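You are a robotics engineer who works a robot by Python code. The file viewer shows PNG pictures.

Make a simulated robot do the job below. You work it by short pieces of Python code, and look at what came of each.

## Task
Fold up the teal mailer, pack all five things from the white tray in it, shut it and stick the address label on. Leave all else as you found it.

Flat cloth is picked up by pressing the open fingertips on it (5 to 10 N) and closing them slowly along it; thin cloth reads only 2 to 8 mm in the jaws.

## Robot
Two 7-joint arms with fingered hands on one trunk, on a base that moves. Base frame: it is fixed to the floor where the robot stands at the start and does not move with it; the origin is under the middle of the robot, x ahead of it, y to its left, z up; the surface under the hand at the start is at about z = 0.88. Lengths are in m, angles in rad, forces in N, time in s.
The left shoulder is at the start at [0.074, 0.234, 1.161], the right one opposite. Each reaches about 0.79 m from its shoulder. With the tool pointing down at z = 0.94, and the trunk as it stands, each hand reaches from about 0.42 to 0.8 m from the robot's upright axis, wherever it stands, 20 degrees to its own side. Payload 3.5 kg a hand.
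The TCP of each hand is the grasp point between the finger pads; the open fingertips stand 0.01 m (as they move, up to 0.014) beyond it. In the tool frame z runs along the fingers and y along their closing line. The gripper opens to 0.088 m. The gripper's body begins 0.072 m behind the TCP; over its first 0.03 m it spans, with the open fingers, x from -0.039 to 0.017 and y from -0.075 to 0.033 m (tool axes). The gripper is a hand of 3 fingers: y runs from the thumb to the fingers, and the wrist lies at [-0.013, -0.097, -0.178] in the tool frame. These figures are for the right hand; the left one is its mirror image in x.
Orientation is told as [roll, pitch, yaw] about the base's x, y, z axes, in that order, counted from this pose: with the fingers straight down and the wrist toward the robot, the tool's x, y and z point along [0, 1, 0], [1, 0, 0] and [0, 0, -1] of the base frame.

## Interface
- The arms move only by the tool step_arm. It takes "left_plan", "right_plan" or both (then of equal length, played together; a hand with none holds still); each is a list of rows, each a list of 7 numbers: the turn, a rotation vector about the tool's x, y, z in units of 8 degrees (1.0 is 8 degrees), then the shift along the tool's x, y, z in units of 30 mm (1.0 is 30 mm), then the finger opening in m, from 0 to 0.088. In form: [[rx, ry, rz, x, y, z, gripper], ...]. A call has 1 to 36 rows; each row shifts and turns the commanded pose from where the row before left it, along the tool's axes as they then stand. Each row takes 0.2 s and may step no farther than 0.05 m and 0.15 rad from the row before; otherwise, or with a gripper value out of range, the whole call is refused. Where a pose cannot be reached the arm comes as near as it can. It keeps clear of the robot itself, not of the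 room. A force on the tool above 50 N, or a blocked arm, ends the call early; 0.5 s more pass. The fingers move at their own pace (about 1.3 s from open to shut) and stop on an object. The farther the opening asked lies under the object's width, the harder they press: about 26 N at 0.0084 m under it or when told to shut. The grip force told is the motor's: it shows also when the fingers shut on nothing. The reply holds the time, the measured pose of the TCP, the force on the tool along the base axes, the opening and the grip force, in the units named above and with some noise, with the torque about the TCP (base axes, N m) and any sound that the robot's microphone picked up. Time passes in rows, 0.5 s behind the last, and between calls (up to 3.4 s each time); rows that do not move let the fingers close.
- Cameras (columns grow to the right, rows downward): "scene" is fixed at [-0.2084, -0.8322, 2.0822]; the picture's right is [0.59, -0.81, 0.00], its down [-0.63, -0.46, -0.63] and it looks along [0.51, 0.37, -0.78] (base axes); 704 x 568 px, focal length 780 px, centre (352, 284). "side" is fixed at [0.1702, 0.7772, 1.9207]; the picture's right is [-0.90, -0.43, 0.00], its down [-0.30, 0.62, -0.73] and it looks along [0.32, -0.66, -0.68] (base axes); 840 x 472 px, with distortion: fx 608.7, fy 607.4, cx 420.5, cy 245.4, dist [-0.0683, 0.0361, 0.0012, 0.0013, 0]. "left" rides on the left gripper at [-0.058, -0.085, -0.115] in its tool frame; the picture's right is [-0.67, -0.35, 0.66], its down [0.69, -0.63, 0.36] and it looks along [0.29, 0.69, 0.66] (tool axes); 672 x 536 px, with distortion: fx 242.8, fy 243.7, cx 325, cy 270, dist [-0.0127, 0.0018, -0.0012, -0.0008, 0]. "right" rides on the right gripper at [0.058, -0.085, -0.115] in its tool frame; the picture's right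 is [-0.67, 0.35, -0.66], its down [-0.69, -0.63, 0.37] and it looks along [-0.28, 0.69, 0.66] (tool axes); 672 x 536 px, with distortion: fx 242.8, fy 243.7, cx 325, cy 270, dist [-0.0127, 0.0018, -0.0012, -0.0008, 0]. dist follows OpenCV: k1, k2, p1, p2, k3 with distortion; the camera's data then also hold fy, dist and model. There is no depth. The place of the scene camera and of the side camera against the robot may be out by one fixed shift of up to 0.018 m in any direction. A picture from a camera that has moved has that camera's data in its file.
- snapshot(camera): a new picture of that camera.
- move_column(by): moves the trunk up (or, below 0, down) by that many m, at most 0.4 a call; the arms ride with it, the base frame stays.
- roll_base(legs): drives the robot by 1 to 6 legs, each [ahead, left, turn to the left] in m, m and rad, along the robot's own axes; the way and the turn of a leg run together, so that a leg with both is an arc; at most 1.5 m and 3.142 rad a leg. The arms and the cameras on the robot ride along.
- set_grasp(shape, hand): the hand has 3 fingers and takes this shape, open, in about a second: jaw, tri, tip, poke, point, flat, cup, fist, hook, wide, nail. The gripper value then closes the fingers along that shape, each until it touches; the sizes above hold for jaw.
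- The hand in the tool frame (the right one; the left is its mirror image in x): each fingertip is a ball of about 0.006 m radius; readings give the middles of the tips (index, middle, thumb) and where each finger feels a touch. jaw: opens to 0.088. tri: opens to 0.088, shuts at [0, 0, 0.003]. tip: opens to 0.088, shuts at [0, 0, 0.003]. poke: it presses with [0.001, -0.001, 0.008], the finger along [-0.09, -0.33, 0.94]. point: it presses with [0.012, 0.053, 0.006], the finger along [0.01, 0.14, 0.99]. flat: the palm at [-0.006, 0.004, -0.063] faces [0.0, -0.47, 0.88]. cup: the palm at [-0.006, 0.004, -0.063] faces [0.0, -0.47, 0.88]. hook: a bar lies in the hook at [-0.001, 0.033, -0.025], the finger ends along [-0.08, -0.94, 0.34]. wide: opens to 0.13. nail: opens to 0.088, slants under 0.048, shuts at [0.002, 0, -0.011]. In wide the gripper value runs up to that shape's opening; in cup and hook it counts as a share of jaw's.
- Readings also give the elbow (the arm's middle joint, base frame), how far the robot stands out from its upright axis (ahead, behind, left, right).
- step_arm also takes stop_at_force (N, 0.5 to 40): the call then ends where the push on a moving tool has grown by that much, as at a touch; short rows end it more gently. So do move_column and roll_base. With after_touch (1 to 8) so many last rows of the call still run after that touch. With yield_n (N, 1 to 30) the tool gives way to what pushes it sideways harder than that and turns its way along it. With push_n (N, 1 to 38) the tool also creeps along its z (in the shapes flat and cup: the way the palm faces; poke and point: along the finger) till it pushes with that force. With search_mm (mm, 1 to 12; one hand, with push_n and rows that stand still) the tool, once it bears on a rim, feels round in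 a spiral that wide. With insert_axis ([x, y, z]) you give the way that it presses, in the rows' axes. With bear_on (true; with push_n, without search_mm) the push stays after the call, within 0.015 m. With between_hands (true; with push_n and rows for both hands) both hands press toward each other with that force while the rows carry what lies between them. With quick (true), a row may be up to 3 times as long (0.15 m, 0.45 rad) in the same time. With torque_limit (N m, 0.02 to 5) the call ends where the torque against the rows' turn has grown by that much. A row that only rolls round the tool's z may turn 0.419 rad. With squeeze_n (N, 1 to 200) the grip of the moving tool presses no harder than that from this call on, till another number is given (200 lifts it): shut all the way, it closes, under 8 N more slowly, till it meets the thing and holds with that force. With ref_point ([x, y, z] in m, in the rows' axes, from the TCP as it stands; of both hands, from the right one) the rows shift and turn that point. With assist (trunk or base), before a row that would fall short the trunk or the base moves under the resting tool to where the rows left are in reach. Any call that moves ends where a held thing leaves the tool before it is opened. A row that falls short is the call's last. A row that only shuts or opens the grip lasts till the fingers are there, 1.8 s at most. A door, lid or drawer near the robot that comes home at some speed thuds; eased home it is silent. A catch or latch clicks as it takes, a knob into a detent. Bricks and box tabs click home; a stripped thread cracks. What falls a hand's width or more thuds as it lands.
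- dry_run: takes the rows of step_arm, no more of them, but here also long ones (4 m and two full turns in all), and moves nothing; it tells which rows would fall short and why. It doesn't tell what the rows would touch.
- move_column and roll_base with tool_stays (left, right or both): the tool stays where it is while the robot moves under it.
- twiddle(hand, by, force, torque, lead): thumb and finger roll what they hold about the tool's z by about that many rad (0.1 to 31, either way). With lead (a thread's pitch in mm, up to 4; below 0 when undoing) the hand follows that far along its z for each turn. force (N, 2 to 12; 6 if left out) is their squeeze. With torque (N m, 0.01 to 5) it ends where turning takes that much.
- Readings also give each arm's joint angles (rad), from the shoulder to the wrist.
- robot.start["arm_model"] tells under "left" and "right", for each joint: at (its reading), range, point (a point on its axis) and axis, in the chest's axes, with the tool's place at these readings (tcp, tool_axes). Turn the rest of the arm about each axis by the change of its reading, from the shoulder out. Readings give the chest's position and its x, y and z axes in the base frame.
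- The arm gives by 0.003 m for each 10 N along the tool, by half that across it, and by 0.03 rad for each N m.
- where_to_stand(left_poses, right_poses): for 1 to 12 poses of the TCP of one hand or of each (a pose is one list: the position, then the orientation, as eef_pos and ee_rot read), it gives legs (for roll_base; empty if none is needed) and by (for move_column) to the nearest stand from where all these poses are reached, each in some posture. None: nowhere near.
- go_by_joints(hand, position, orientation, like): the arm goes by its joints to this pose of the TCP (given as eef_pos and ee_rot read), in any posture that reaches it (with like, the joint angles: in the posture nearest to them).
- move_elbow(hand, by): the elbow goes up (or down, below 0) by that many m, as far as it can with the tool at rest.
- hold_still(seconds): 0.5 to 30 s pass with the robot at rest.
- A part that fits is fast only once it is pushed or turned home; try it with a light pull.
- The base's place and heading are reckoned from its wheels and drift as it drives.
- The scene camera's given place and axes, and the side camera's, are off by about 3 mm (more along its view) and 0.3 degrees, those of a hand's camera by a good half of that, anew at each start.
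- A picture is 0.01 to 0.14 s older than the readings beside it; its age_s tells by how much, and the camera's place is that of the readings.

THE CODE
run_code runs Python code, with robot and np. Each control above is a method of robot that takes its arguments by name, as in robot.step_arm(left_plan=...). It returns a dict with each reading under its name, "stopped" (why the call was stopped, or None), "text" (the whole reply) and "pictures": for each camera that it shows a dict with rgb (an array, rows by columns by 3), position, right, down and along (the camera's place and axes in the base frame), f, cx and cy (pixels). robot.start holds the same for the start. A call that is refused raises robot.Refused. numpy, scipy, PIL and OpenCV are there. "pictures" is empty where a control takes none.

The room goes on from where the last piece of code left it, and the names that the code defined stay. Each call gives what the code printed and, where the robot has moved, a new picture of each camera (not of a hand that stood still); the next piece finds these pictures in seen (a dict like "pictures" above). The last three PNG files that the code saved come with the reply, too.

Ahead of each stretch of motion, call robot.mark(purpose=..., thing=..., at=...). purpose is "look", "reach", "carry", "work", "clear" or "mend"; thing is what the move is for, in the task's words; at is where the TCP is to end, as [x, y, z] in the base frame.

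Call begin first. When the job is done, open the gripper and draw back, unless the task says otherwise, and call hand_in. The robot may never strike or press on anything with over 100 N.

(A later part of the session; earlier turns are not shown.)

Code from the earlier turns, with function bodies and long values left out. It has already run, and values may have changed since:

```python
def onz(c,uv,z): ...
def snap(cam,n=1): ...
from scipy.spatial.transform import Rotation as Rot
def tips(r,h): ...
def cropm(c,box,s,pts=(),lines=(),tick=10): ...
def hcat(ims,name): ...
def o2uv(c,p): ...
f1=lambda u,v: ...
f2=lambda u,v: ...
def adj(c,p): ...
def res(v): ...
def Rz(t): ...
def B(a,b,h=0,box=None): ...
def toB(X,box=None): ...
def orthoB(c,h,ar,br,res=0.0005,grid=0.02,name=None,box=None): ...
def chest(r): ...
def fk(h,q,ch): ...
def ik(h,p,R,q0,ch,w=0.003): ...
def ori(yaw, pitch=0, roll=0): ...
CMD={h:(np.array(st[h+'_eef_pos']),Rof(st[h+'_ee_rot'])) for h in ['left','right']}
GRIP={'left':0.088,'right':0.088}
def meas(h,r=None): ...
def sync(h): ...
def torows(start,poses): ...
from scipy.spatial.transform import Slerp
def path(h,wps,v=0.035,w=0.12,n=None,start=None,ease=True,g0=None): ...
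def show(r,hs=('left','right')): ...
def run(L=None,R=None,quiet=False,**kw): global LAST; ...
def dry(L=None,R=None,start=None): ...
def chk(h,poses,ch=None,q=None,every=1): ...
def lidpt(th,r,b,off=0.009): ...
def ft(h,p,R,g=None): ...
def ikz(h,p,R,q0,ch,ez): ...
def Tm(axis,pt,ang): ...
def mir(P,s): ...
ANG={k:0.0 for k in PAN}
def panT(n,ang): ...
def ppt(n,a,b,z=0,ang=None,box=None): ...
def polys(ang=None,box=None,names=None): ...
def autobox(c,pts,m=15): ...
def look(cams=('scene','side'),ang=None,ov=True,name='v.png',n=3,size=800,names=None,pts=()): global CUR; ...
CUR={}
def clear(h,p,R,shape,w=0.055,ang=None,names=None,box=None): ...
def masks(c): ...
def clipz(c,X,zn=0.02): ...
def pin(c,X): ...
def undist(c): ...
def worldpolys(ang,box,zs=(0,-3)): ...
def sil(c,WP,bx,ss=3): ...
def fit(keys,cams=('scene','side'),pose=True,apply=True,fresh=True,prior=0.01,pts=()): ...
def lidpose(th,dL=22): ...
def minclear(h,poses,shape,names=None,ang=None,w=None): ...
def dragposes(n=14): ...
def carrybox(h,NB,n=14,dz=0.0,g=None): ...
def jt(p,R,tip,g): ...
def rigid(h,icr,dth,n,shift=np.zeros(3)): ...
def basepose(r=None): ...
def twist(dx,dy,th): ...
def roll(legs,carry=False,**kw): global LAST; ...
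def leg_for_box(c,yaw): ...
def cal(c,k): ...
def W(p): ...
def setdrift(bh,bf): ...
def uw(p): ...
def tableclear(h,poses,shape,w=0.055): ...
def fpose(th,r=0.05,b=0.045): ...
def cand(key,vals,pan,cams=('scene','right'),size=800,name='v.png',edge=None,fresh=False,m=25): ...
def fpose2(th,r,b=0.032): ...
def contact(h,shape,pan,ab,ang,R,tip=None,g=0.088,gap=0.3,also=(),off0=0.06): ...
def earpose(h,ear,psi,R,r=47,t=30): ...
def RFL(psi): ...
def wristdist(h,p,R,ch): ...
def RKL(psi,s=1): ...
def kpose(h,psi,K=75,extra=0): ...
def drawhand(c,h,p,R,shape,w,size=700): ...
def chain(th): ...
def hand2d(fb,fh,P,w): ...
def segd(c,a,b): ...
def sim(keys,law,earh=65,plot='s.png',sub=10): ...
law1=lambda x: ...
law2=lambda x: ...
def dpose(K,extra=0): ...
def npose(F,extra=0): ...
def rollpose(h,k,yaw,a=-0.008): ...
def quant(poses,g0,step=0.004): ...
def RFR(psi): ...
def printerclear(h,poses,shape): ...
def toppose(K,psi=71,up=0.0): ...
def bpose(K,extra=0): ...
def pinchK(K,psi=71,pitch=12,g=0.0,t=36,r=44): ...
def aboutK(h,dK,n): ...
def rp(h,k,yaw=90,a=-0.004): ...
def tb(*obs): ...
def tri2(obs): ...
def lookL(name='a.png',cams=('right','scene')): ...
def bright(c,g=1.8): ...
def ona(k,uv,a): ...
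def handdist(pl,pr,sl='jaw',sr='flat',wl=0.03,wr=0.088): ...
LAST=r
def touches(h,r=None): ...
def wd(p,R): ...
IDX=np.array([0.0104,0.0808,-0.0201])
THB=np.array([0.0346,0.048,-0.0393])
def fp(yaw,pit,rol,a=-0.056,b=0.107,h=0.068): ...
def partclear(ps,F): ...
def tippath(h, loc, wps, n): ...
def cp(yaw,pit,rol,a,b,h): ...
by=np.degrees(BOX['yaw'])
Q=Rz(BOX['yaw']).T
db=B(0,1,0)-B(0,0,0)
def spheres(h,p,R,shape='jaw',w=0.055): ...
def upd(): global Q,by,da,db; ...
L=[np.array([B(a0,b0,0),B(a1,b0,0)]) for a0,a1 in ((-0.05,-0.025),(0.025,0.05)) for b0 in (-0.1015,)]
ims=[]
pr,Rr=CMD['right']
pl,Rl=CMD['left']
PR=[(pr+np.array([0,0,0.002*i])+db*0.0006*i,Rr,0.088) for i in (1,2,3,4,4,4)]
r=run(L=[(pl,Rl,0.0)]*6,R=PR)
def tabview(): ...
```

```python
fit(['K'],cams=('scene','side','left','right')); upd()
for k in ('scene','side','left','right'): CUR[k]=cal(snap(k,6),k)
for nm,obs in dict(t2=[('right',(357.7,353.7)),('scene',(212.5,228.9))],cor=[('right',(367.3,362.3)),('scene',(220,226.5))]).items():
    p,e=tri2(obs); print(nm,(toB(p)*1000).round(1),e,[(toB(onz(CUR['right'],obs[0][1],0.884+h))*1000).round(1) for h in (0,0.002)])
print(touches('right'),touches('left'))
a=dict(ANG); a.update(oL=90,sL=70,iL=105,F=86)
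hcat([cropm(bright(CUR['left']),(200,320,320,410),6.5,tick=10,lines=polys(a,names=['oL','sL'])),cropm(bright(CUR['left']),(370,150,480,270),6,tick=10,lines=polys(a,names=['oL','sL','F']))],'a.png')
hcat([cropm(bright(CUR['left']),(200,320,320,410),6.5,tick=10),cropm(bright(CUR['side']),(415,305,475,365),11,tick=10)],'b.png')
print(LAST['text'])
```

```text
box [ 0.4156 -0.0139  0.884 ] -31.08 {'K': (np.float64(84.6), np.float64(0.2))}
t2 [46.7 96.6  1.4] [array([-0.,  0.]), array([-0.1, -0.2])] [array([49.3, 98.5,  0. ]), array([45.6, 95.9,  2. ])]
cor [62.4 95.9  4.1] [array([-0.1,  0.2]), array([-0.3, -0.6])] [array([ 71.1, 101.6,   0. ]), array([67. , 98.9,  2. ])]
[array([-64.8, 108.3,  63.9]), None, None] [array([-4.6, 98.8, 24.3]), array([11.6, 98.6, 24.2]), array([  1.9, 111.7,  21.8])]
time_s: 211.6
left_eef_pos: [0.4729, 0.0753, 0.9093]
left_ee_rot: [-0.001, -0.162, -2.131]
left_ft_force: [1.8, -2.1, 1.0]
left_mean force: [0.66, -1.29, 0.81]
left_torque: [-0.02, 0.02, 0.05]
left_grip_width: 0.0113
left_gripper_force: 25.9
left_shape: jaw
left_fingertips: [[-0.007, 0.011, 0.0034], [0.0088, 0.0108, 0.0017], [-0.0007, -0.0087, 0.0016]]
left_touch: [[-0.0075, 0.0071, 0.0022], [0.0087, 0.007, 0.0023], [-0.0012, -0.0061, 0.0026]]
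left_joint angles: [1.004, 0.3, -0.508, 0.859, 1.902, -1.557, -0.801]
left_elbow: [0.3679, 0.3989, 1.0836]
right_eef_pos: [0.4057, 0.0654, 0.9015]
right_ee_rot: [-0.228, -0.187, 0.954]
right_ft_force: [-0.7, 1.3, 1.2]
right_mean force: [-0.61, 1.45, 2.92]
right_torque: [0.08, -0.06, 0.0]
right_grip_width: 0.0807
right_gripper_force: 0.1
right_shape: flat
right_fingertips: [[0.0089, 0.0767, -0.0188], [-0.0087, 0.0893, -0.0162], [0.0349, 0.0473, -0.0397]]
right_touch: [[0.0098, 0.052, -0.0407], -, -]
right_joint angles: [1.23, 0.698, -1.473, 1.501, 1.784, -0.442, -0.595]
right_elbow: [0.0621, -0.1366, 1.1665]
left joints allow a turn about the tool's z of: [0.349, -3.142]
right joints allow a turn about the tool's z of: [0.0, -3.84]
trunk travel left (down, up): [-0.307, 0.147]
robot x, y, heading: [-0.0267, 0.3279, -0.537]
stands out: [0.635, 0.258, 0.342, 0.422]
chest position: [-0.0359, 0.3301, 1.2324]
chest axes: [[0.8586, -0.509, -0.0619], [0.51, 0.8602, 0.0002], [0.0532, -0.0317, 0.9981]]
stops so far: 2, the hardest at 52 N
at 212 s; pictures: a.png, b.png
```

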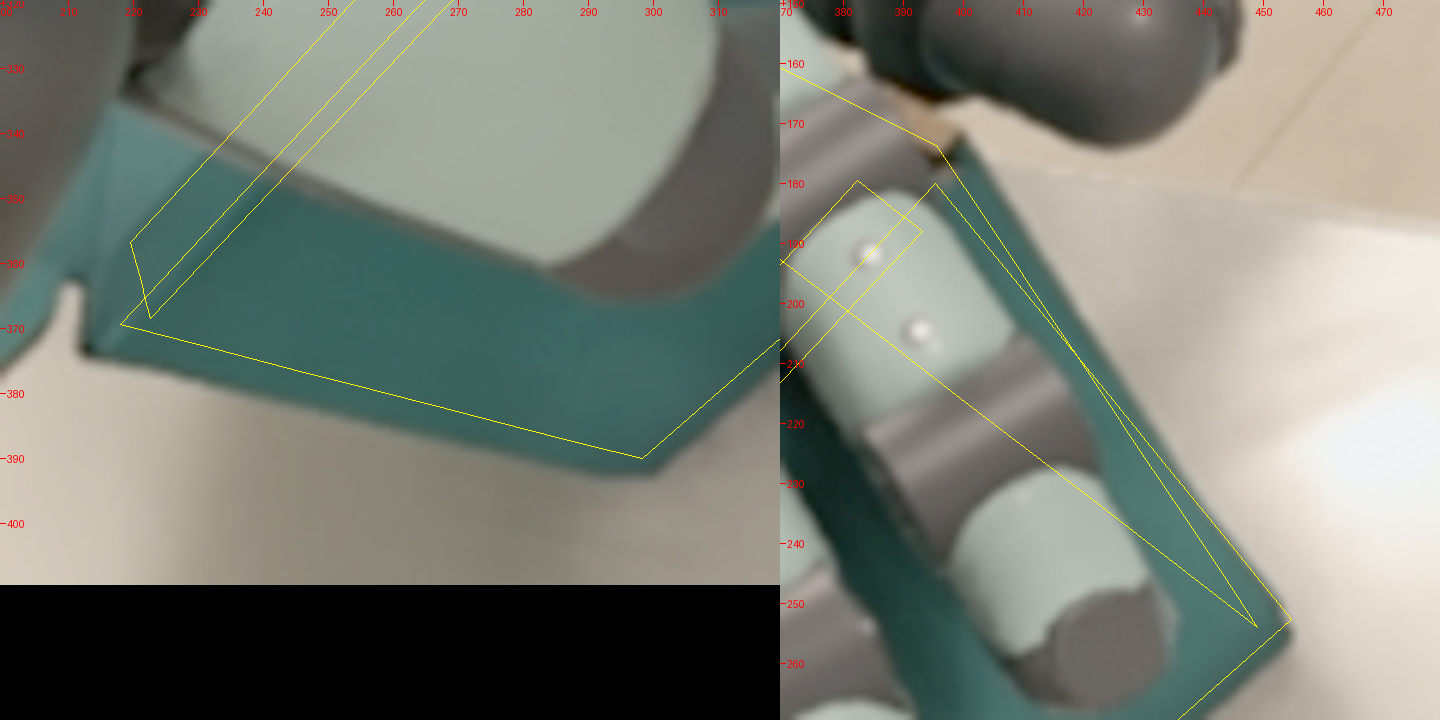

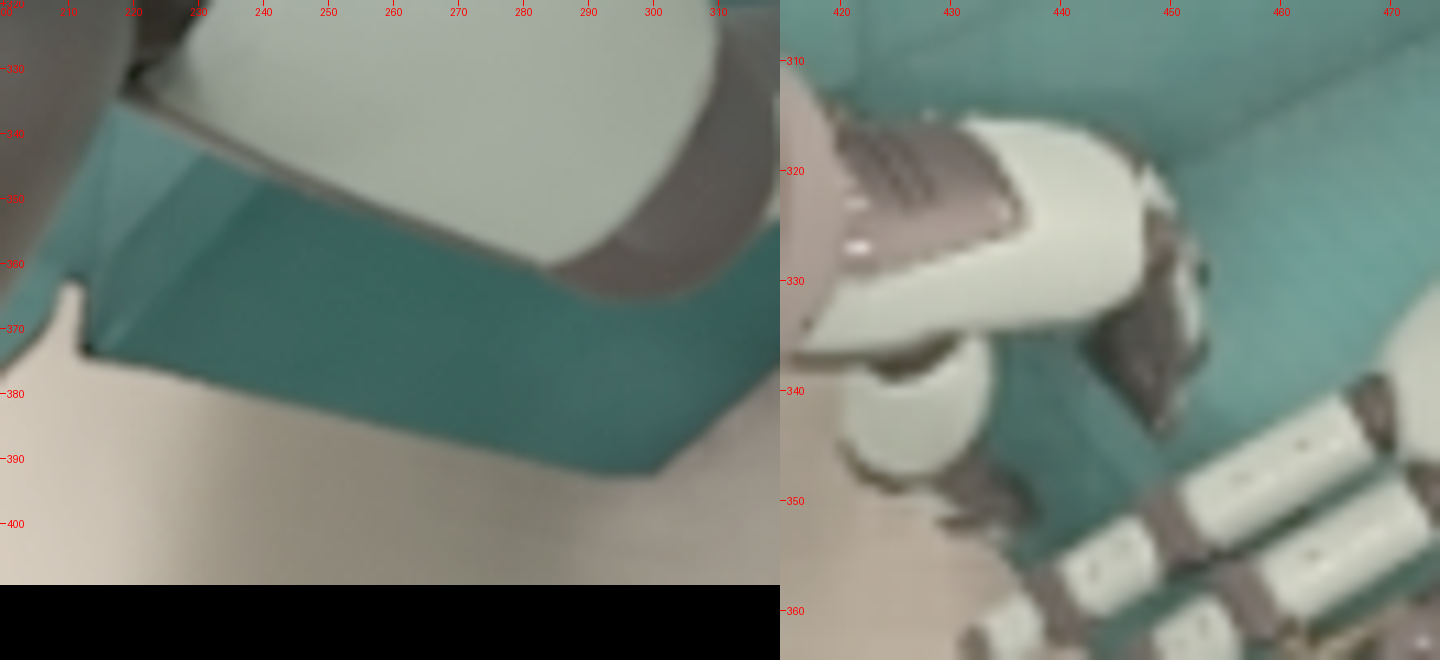

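```python
pl,Rl=CMD['left']; R5=ori(by-90,5)
a=dict(ANG); a.update(oL=90,sL=70,iL=107); ANG.update(oL=90,sL=70,iL=107,F=85.5)
print(toB(pl),clear('left',pl-[0,0,0.013],R5,'jaw',0.012,names=['dL','sL','base']),tableclear('left',[(pl-[0,0,0.013],R5,0.012)],'jaw'),handdist((pl-[0,0,0.013],R5),meas('right'),wl=0.012))
PL=path('left',[(pl-[0,0,0.018]+db*0.001,R5,0.0)],v=0.004,w=0.05)
r=run(L=PL)
print(touches('right'),touches('left'),Q@np.array(LAST['right_ft_force']),Q@np.array(LAST['left_ft_force']),toB(tips(r,'left')).round(4))
tabview()
```

```text
[0.0036 0.1045 0.0261] {'dL': (10.7, 0), 'sL': (-0.4, 5), 'base': (5.1, 12)} (np.float64(0.006), 'sphere', 28, 'row', 0) (np.float64(21.9), 23, 17)
t 213.3 stopped: None
left pos [0.4728 0.0745 0.9043] box [0.0034 0.1053 0.0203] err [-0.0003 -0.0001  0.0122] rot err 0.012 F [-1.4, 4.1, 30.7] w 0.0133 gf 26.2
right pos [0.4041 0.0666 0.902 ] box [-0.0514  0.0631  0.018 ] err [-0.0016  0.002   0.0009] rot err 0.003 F [-0.2, -0.3, 2.1] w 0.0001 gf 0.1
  | left_touch: [[-0.0032, 0.0092, 0.0022], [0.009, 0.0087, 0.0017], [-0.0016, -0.0051, 0.0004]]
  | right_touch: [[0.011, 0.0515, -0.041], -, -]
  | left joints allow a turn about the tool's z of: [0.175, -2.967]
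  | stops so far: 2, the hardest at 52 N
[array([-68. , 108.2,  64.2]), None, None] [array([ 0.1, 95.9, 19. ]), array([12.3, 96.4, 19.5]), array([  1.8, 110.3,  19.4])] [-0.0164 -0.3602  2.1   ] [-3.3154  2.7889 30.7   ] [[0.0004 0.0938 0.0204]
 [0.012  0.0934 0.019 ]
 [0.0025 0.1137 0.0186]]
at 213 s; pictures: scene, right, left, side, a.png
```

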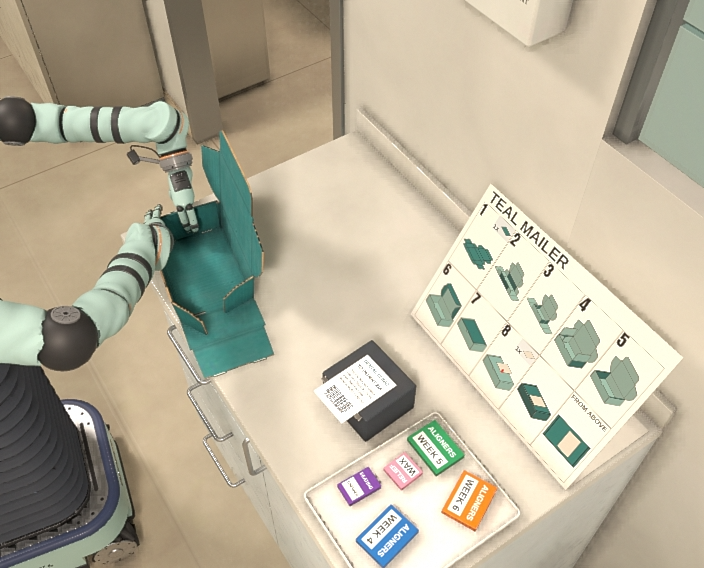

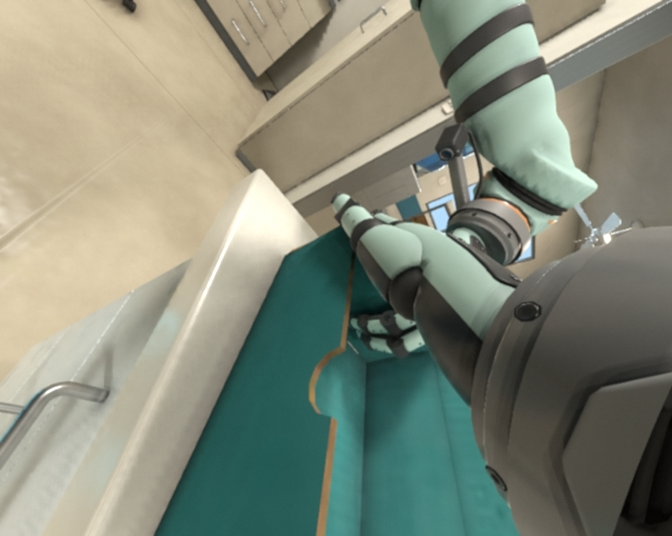

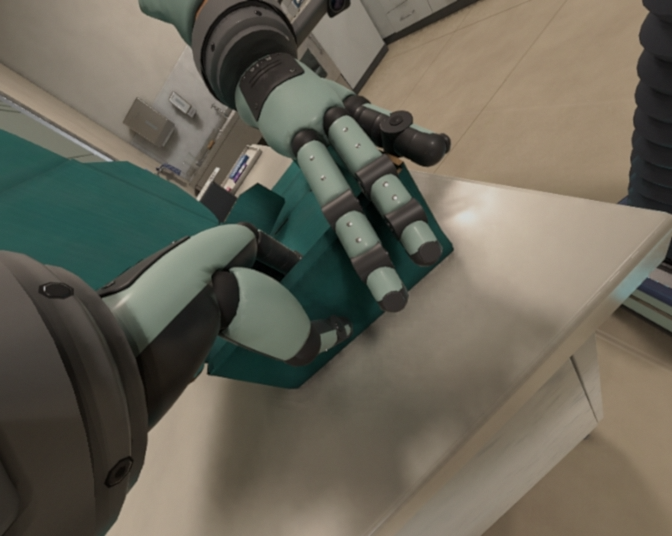

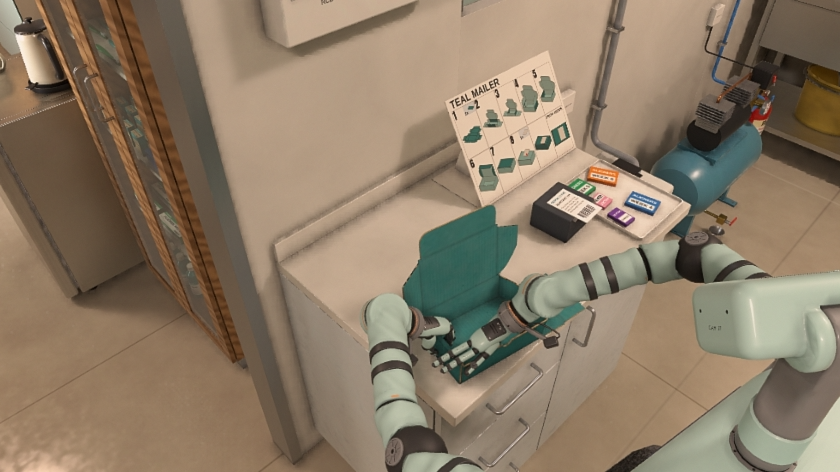

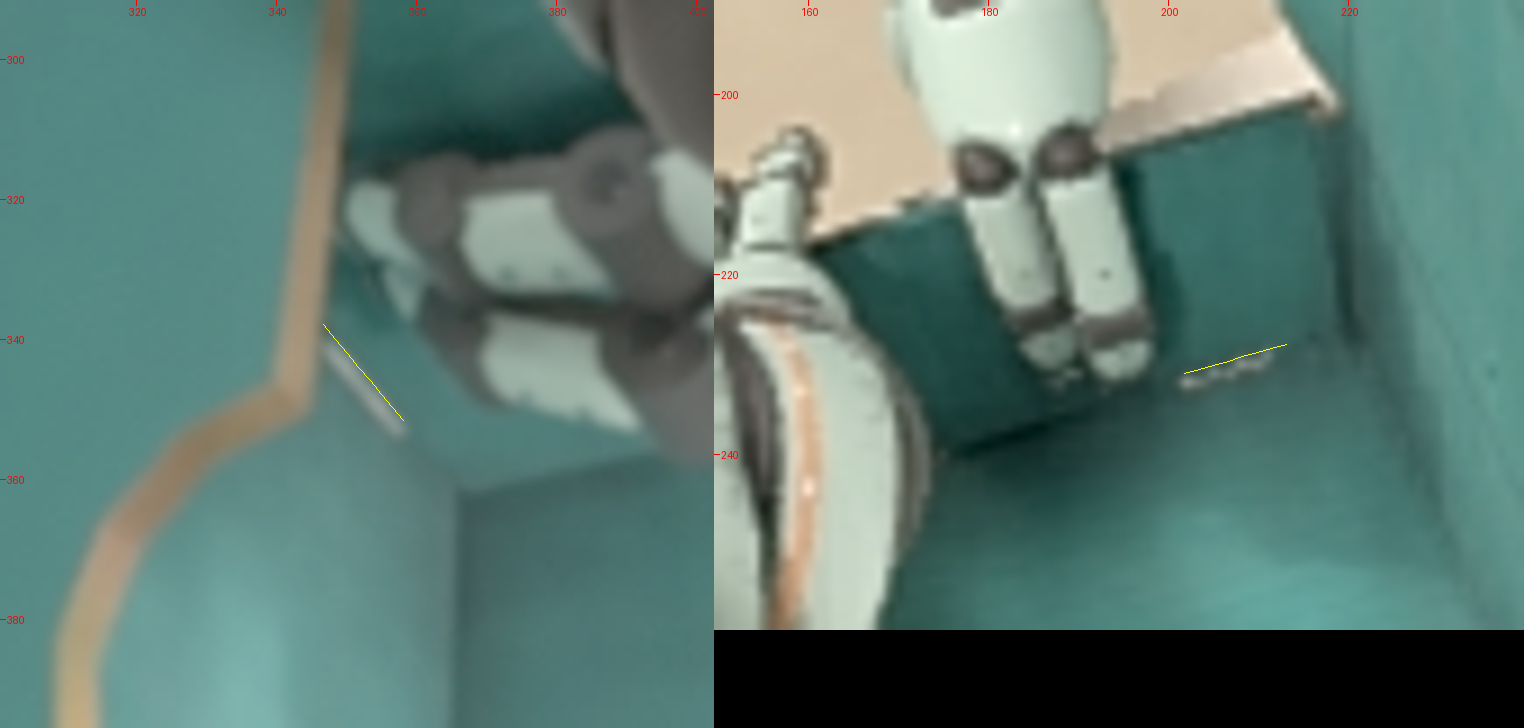

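```python
TF=np.array([0.0002,0.085,-0.0183])
def tp(yaw,pit,rol,a,b,h):
    R=ori(by+yaw,pit,rol); return (B(a,b,h)-R@TF,R,0.088)
print((toB(CMD['right'][0]+CMD['right'][1]@TF)*1000).round())
P_a=tp(78,16,-8,-0.050,0.130,0.079); P_b=tp(69,14,0,-0.047,0.105,0.080); P_c=tp(68,13,0,-0.047,0.102,0.069)
PR=tippath('right',TF,[P_a,P_b,P_c],10)
print([(toB(P_c[0]+P_c[1]@t)*1000).round(1) for t in (IDX,np.array([-0.0099,0.0892,-0.0166]),THB)],partclear(P_c,85.5),minclear('right',PR[1:7],'flat',names=['sL','F']))
pl,Rl=CMD['left']; PL=[(pl+[0,0,0.003*i],Rl,0.0) for i in (1,2,3)]
robot.mark(purpose='work',thing='teal mailer, top of the left wall',at=[float(x) for x in P_c[0]])
r=run(L=PL,R=PR)
print(touches('right'),touches('left'),Q@np.array(LAST['right_ft_force']),Q@np.array(LAST['left_ft_force']),(toB(tips(r,'right'))*1000).round(1))
lookL(cams=('left','scene'))
```

```text
[-47. 143.  50.]
[array([-58.1, 101.7,  69.8]), array([-36. , 102.4,  68.3]), array([-94.2,  77.1,  81.1])] body 21.2 idx 11.3 thumbbase 27.8 thumbtip 16.4 (6.4, 'sL', 'sphere', 18, 'row', 5)
t 216.2 stopped: None
left pos [0.4729 0.076  0.9057] box [0.0027 0.1066 0.0217] err [-0.0002  0.0014  0.0046] rot err 0.01 F [-2.5, 1.6, 12.9] w 0.0129 gf 26.4
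right pos [0.3639 0.0512 0.917 ] box [-0.0779  0.0291  0.033 ] err [-0.0013  0.001   0.001 ] rot err 0.008 F [-0.3, 0.8, 1.9] w 0.0805 gf 0.0
  | left_touch: [[-0.0032, 0.0094, 0.0021], [0.0087, 0.0095, 0.0014], [-0.0009, -0.0051, 0.0009]]
  | right_touch: [-, [-0.0073, 0.0902, -0.0127], -]
  | left joints allow a turn about the tool's z of: [0.175, -3.142]
  | right joints allow a turn about the tool's z of: [0.0, 0.0]
  | stops so far: 2, the hardest at 52 N
[None, array([-39.8, 105.3,  66.1]), None] [array([-0.6, 97.1, 20.5]), array([11.3, 97. , 21.2]), array([  1.8, 111.6,  20.3])] [-0.6699  0.5303  1.9   ] [-2.9671  0.0799 12.9   ] [[-59.6 101.9  70.6]
 [-38.8 104.2  70.4]
 [-95.9  75.5  81.7]]
at 216 s; pictures: scene, right, side, a.png
```

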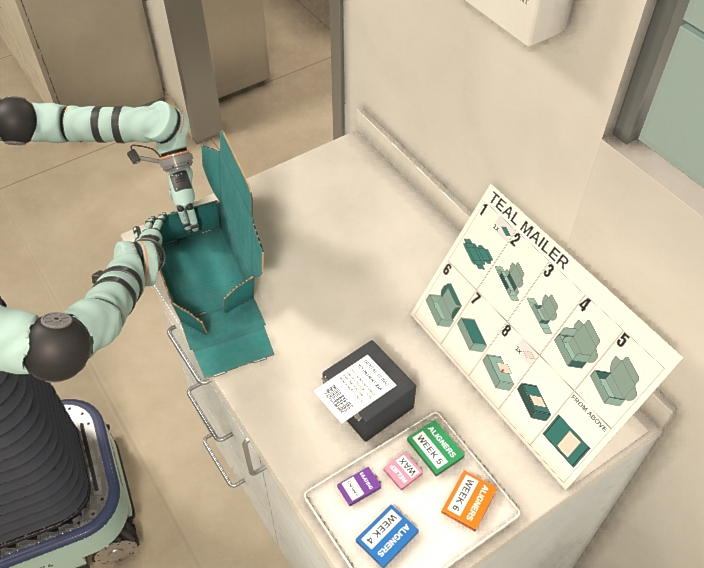

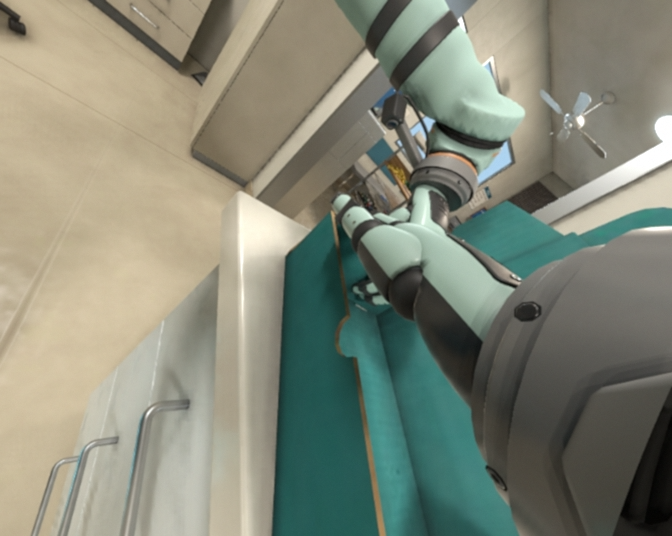

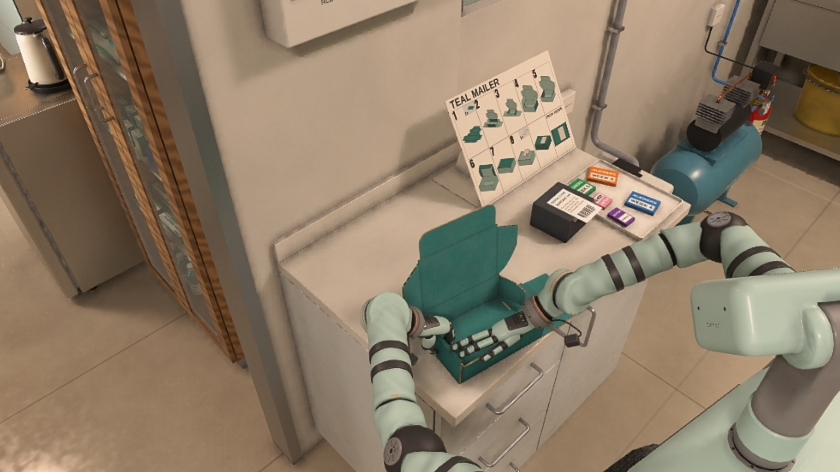

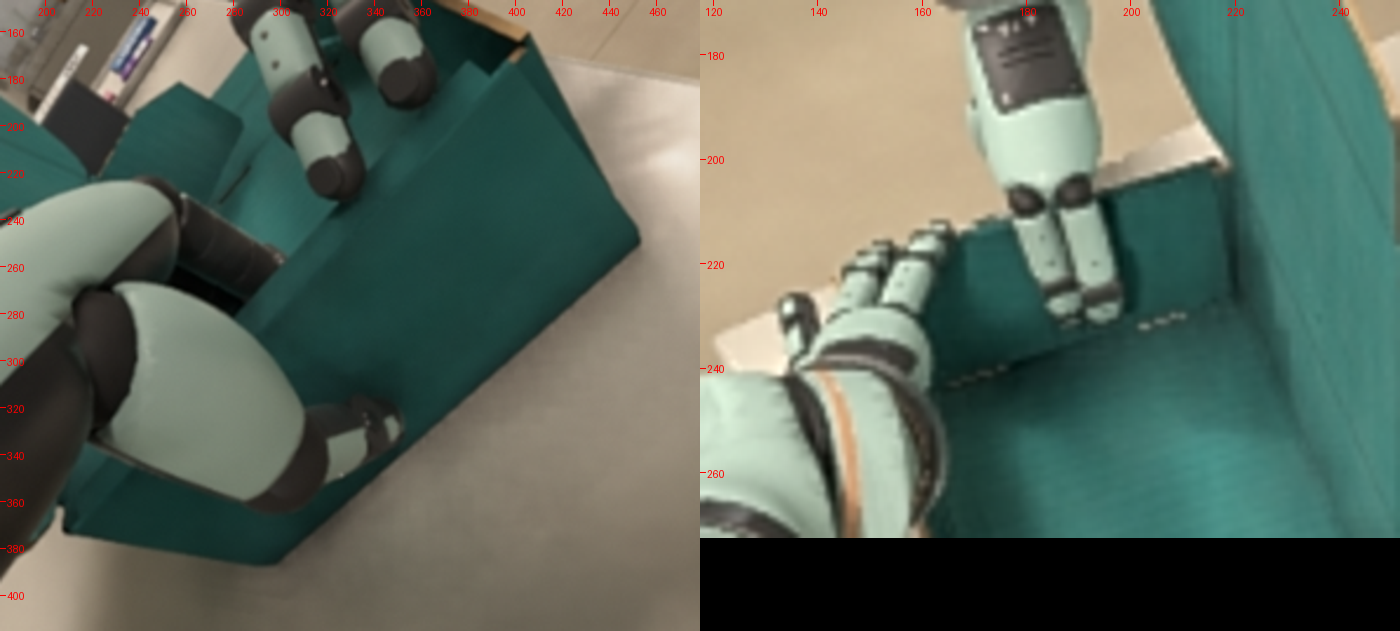

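```python
for k in ('left','right'): CUR[k]=cal(snap(k,6),k)
hcat([cropm(bright(CUR['left']),(300,150,420,250),7,tick=10),cropm(bright(CUR['right']),(310,195,370,255),11,tick=10)],'a.png')
for uv in [(381,172),(389,178),(396,172),(403,160)]: print(uv,[ona('left',uv,a).round(1) for a in (-0.066,-0.070)])
for nm,uv in (('mid',(323,222)),('idx',(353,182))): print(nm,[ona('left',uv,a).round(1) for a in ((-0.0388,) if nm=='mid' else (-0.0596,))])
```

```text
(381, 172) [array([-66. , 129.8,  83.1]), array([-70. , 105.5,  67.9])]
(389, 178) [array([-66. , 133.8,  82. ]), array([-70. , 110.9,  66.6])]
(396, 172) [array([-66. , 145.8,  89.9]), array([-70. , 127.1,  77.1])]
(403, 160) [array([-66. , 156.5,  97.9]), array([-70. , 141.6,  87.9])]
mid [array([-38.8, 108. ,  74.1])]
idx [array([-59.6,  97.1,  70.1])]
at 216 s; pictures: a.png
```

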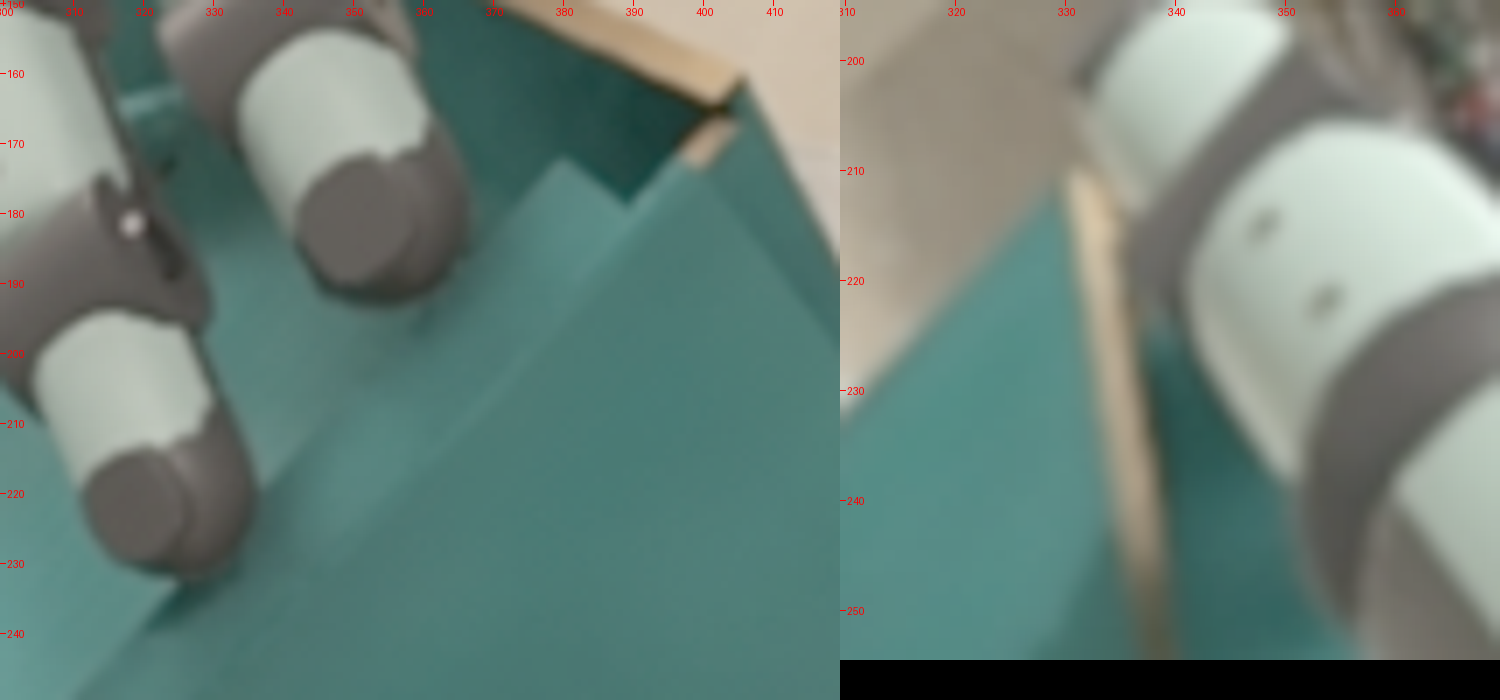

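```python
P_a=tp(64,13,0,-0.047,0.1055,0.0705); P_b=tp(64,12,0,-0.047,0.1040,0.060); P_c=tp(64,6,0,-0.047,0.1010,0.044)
PR=tippath('right',TF,[P_a],2)[:2]
def chainR(h,loc,segs):
    s=CMD[h]; out=[]
    for wp,n in segs:
        p,R=CMD[h]; Sl=Slerp([0,1],Rot.from_matrix([R,wp[1]])); a0=p+R@loc; a1=wp[0]+wp[1]@loc
        for i in range(1,n+1):
            Rr=Sl(i/n).as_matrix(); out.append((a0+(a1-a0)*i/n-Rr@loc,Rr,wp[2]))
        CMD[h]=(wp[0],wp[1])
    CMD[h]=s; return out
PR=chainR('right',TF,[(P_a,2),(P_b,3),(P_b,3),(P_c,6)])
pl,Rl=CMD['left']; k1=rp('left',(80,24,8,27),a=0.004); k2=rp('left',(66,38,15,41),a=0.004)
PL=[(pl+[0,0,0.002],Rl,0.0),(pl+[0,0,0.004],Rl,0.0)]+[(pl+[0,0,0.005],Rl,0.0)]*3
s=CMD['left']; CMD['left']=PL[-1][:2]; seg=chainR('left',np.zeros(3),[(k1,3),(k1,1),(k2,4)]); CMD['left']=s
gs=[0.018,0.023,0.027,0.027,0.031,0.035,0.039,0.043]
PL+=[(q[0],q[1],g) for q,g in zip(seg,gs)]
r=run(L=PL,R=PR)
print(touches('right'),touches('left'),Q@np.array(LAST['right_ft_force']),Q@np.array(LAST['left_ft_force']),(toB(tips(r,'right'))*1000).round(1))
fit(['K'],cams=('scene','side','left','right'),apply=False)
lookL(cams=('left','right'))
```

```text
t 220.1 stopped: None
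left pos [0.4655 0.0652 0.9175] box [0.0019 0.0936 0.0335] err [ 0.0006  0.0011 -0.0005] rot err 0.004 F [-0.9, 0.3, -0.8] w 0.0419 gf 0.1
right pos [0.3613 0.0562 0.9147] box [-0.0827  0.0321  0.0307] err [0.0031 0.0045 0.0138] rot err 0.076 F [3.3, 2.8, 29.7] w 0.0001 gf 0.0
  | right_touch: [[0.0098, 0.0799, -0.0199], [-0.0104, 0.0897, -0.017], -]
  | left joints allow a turn about the tool's z of: [0.349, -3.316]
  | right joints allow a turn about the tool's z of: [0.0, 0.0]
  | stops so far: 2, the hardest at 52 N
[array([-58.9, 103.9,  64.6]), array([-36.2, 104.2,  63.6]), None] [] [ 1.3811  4.1015 29.7   ] [-0.9257 -0.2076 -0.8   ] [[-57.2 105.5  67.2]
 [-35.7 105.8  66.6]
 [-95.8  82.7  77.8]]
box [ 0.413 -0.016  0.884] -31.2 {'K': (np.float64(84.8), np.float64(0.2))}
at 220 s; pictures: scene, right, left, side, a.png
```

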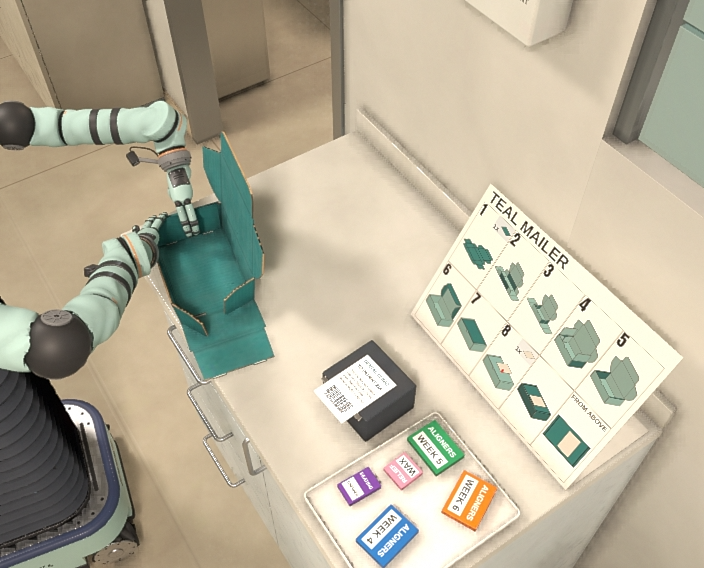

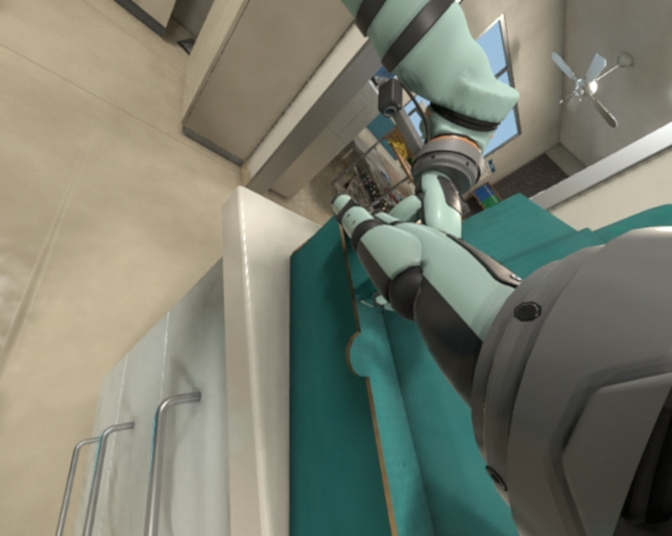

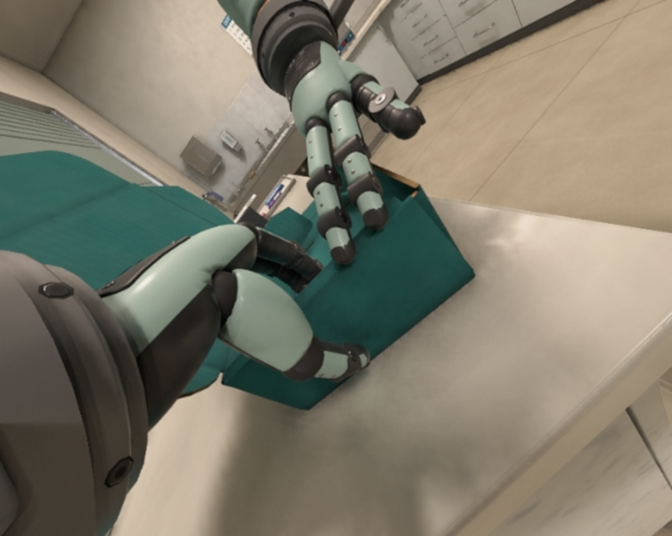

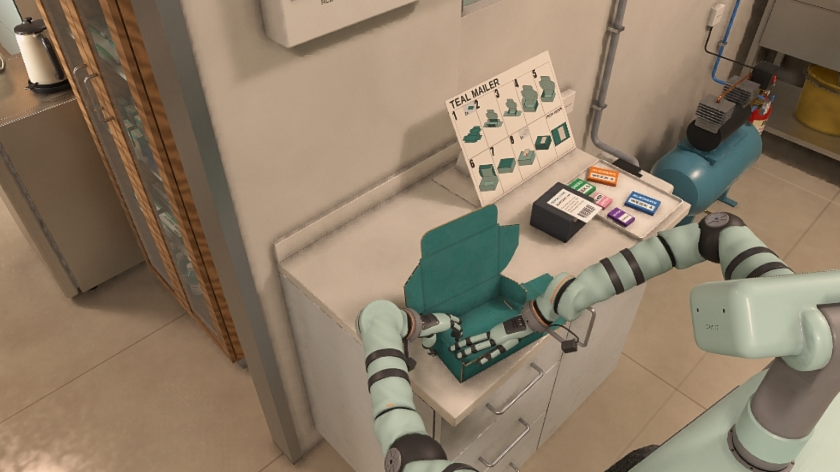

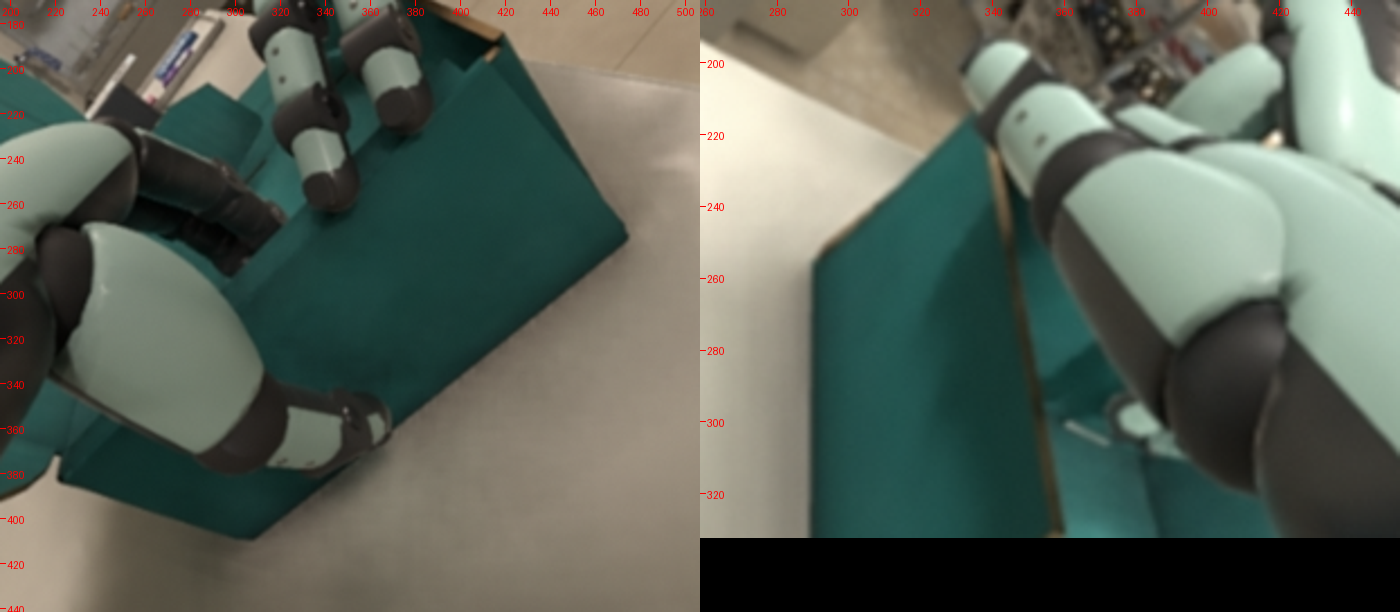

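```python
fit(['K'],cams=('scene','side','left','right')); upd()
for k in ('scene','side','left','right'): CUR[k]=cal(snap(k,6),k)
L=[np.array([B(0.025,0.100,0),B(0.049,0.100,0)]),np.array([B(-0.025,0.100,0),B(-0.049,0.100,0)])]
hcat([cropm(bright(CUR['right']),(340,275,410,335),10,tick=10,lines=L),cropm(bright(CUR['scene'],1.3),(155,200,230,255),11,tick=10,lines=L)],'a.png')
cand('F',[80,85,90],['F'],cams=('right','left'),size=700)
print(touches('right'))
```

```text
box [ 0.4131 -0.0159  0.884 ] -31.26 {'K': (np.float64(84.7), np.float64(0.2))}
[array([-58.1, 106.7,  64.6]), array([-35.4, 107. ,  63.6]), None]
at 220 s; pictures: a.png, v.png
```

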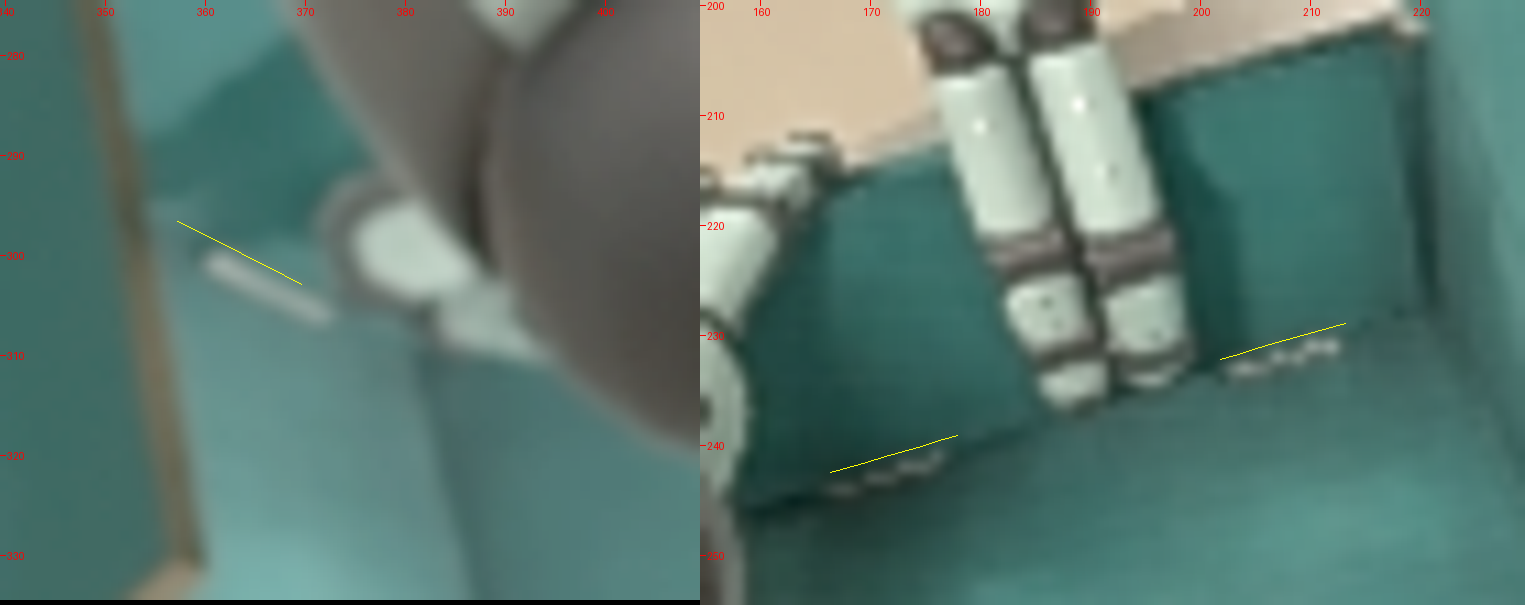

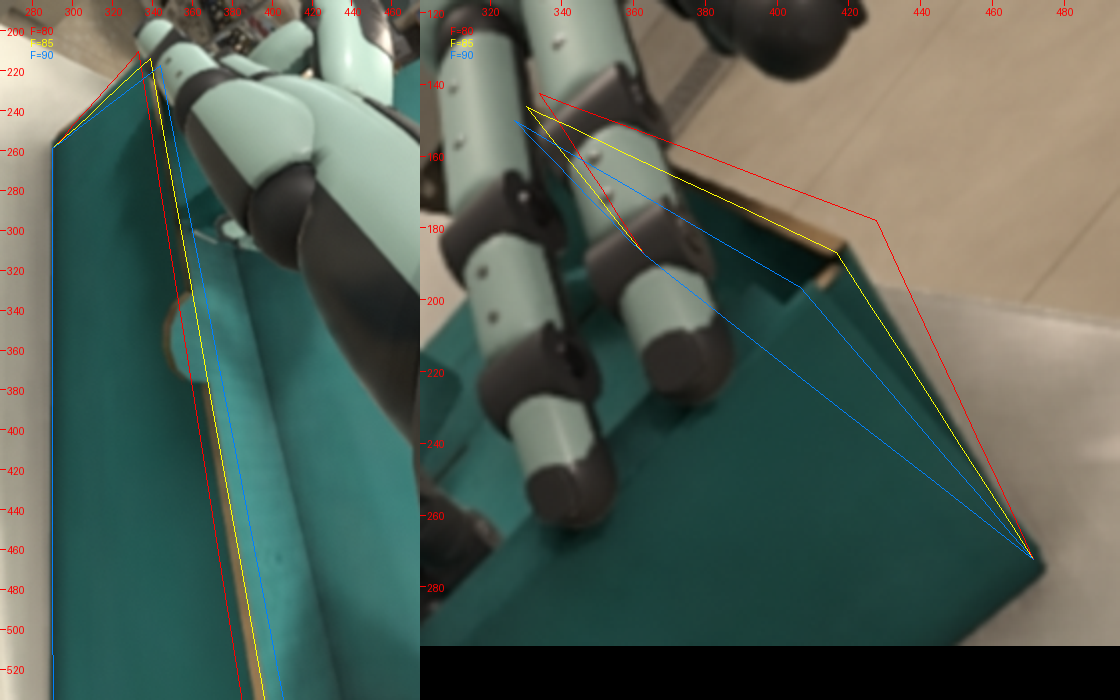

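```python
ANG.update(F=84.7,oL=90,sL=70,iL=104)
LP=(B(0.001,0.1035,0.020),ori(by-90,-1),0.0)
for pit,hh in ((-1,0.02),(12,0.021)): print(clear('left',B(0.001,0.1035,hh),ori(by-90,pit),'jaw',0.014,names=['dL','sL','base']))
seg=path('left',[(B(0.001,0.099,0.023),ori(by-90,4),0.028),(LP[0],LP[1],0.019)],v=0.006,w=0.06)
PL=quant(seg,GRIP['left'])+[LP]*3; nl=len(PL); print(nl,[round(p[2],3) for p in PL])
hold=(CMD['right'][0],CMD['right'][1],0.088)
P_a=tp(64,11,0,-0.047,0.1035,0.060); P_b=tp(64,11,0,-0.052,0.100,0.081); P_c=tp(60,9,0,-0.100,0.088,0.076); P_d=tp(58,8,0,-0.103,0.082,0.052)
PR=[hold]*(nl-3)+chainR('right',TF,[(P_a,3)])
s=CMD['right']; CMD['right']=P_a[:2]; PR+=[P_a]*2+tippath('right',TF,[P_b,P_c,P_d],10); CMD['right']=s
print(minclear('right',PR[-7:],'flat',names=['F','sL']),tableclear('right',PR[-3:],'flat'),partclear(P_d,84.7),clear('right',P_d[0],P_d[1],'flat',names=['F'])); chk('right',PR[-10:],every=4)
```

```text
{'dL': (9.9, 0), 'sL': (5.4, 24), 'base': (10.8, 12)}
{'dL': (19.0, 0), 'sL': (-0.7, 6), 'base': (10.8, 28)}
10 [0.043, 0.038, 0.034, 0.03, 0.025, 0.021, 0.021, 0.0, 0.0, 0.0]
(7.5, 'sL', 'sphere', 18, 'row', 0) (np.float64(0.0479), 'sphere', 18, 'row', 2) body 58.1 idx 30.3 thumbbase 81.6 thumbtip 67.7 {'F': (8.7, 18)}
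0 err 0.000 0.00 [ 1.3   0.86 -1.61  1.73  1.26 -0.34  0.33] elbow [ 0.037 -0.159  1.198]
4 err 0.000 0.00 [ 1.22  0.94 -1.5   1.91  1.08 -0.52  0.58] elbow [ 0.009 -0.172  1.191]
8 err 0.000 0.00 [ 1.07  0.95 -1.42  2.03  0.89 -0.68  0.8 ] elbow [-0.013 -0.174  1.161]
9 err 0.000 0.00 [ 1.06  0.94 -1.42  2.02  0.88 -0.68  0.8 ] elbow [-0.014 -0.173  1.158]
at 220 s; pictures: none, as the robot has not moved
```

```python
P_e=tp(58,8,0,-0.087,0.082,0.052)
s=CMD['right']; CMD['right']=P_d[:2]; PR2=PR+tippath('right',TF,[P_e],5); CMD['right']=s
robot.mark(purpose='work',thing='teal mailer, left inner wall and front wall',at=[float(x) for x in P_e[0]])
r=run(L=PL,R=PR2)
print(touches('right'),touches('left'),Q@np.array(LAST['right_ft_force']),Q@np.array(LAST['left_ft_force']),(toB(tips(r,'right'))*1000).round(1))
fit(['K'],cams=('scene','side','left','right'),apply=False)
cand('F',[80,85,90],['F'],cams=('left',),size=700)
def tabview():
    CUR['scene']=cal(snap('scene',8),'scene')
    L=[np.array([B(0.025,0.100,0),B(0.049,0.100,0)]),np.array([B(-0.025,0.100,0),B(-0.049,0.100,0)])]
    hcat([cropm(bright(CUR['scene'],1.3),(150,195,230,255),12,tick=10,lines=L)],'a.png')
tabview()
```

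```text
t 226.0 stopped: None
left pos [0.4687 0.0696 0.904 ] box [0.0032 0.1019 0.02  ] err [ 0.0011 -0.0025  0.    ] rot err 0.008 F [0.2, -2.7, 6.6] w 0.0183 gf 25.8
right pos [0.3087 0.0619 0.9062] box [-0.1296  0.0123  0.0222] err [ 0.0003 -0.0006  0.0002] rot err 0.004 F [-1.4, 1.1, -0.6] w 0.0808 gf 0.0
  | left_touch: [[-0.0062, 0.0134, 0.0033], [0.0086, 0.0117, 0.0027], [-0.0003, -0.0001, -0.0015]]
  | right_touch: [-, [-0.0107, 0.0959, -0.0145], -]
  | left joints allow a turn about the tool's z of: [0.349, -2.967]
  | right joints allow a turn about the tool's z of: [1.92, -0.175]
  | stops so far: 2, the hardest at 52 N
[None, array([-71.6,  85.7,  50. ]), None] [array([-2.9, 88.6, 16.5]), array([11.9, 90.3, 17.2]), array([  2.9, 102. ,  21.5])] [-1.7676  0.2138 -0.6   ] [ 1.572  -2.2043  6.6   ] [[ -98.1   82.9   53.6]
 [ -78.3   82.1   49.2]
 [-136.3   65.6   67.7]]
box [ 0.414  -0.0266  0.884 ] -29.22 {'K': (np.float64(85.3), np.float64(0.2))}
at 226 s; pictures: scene, right, left, side, v.png, a.png
```

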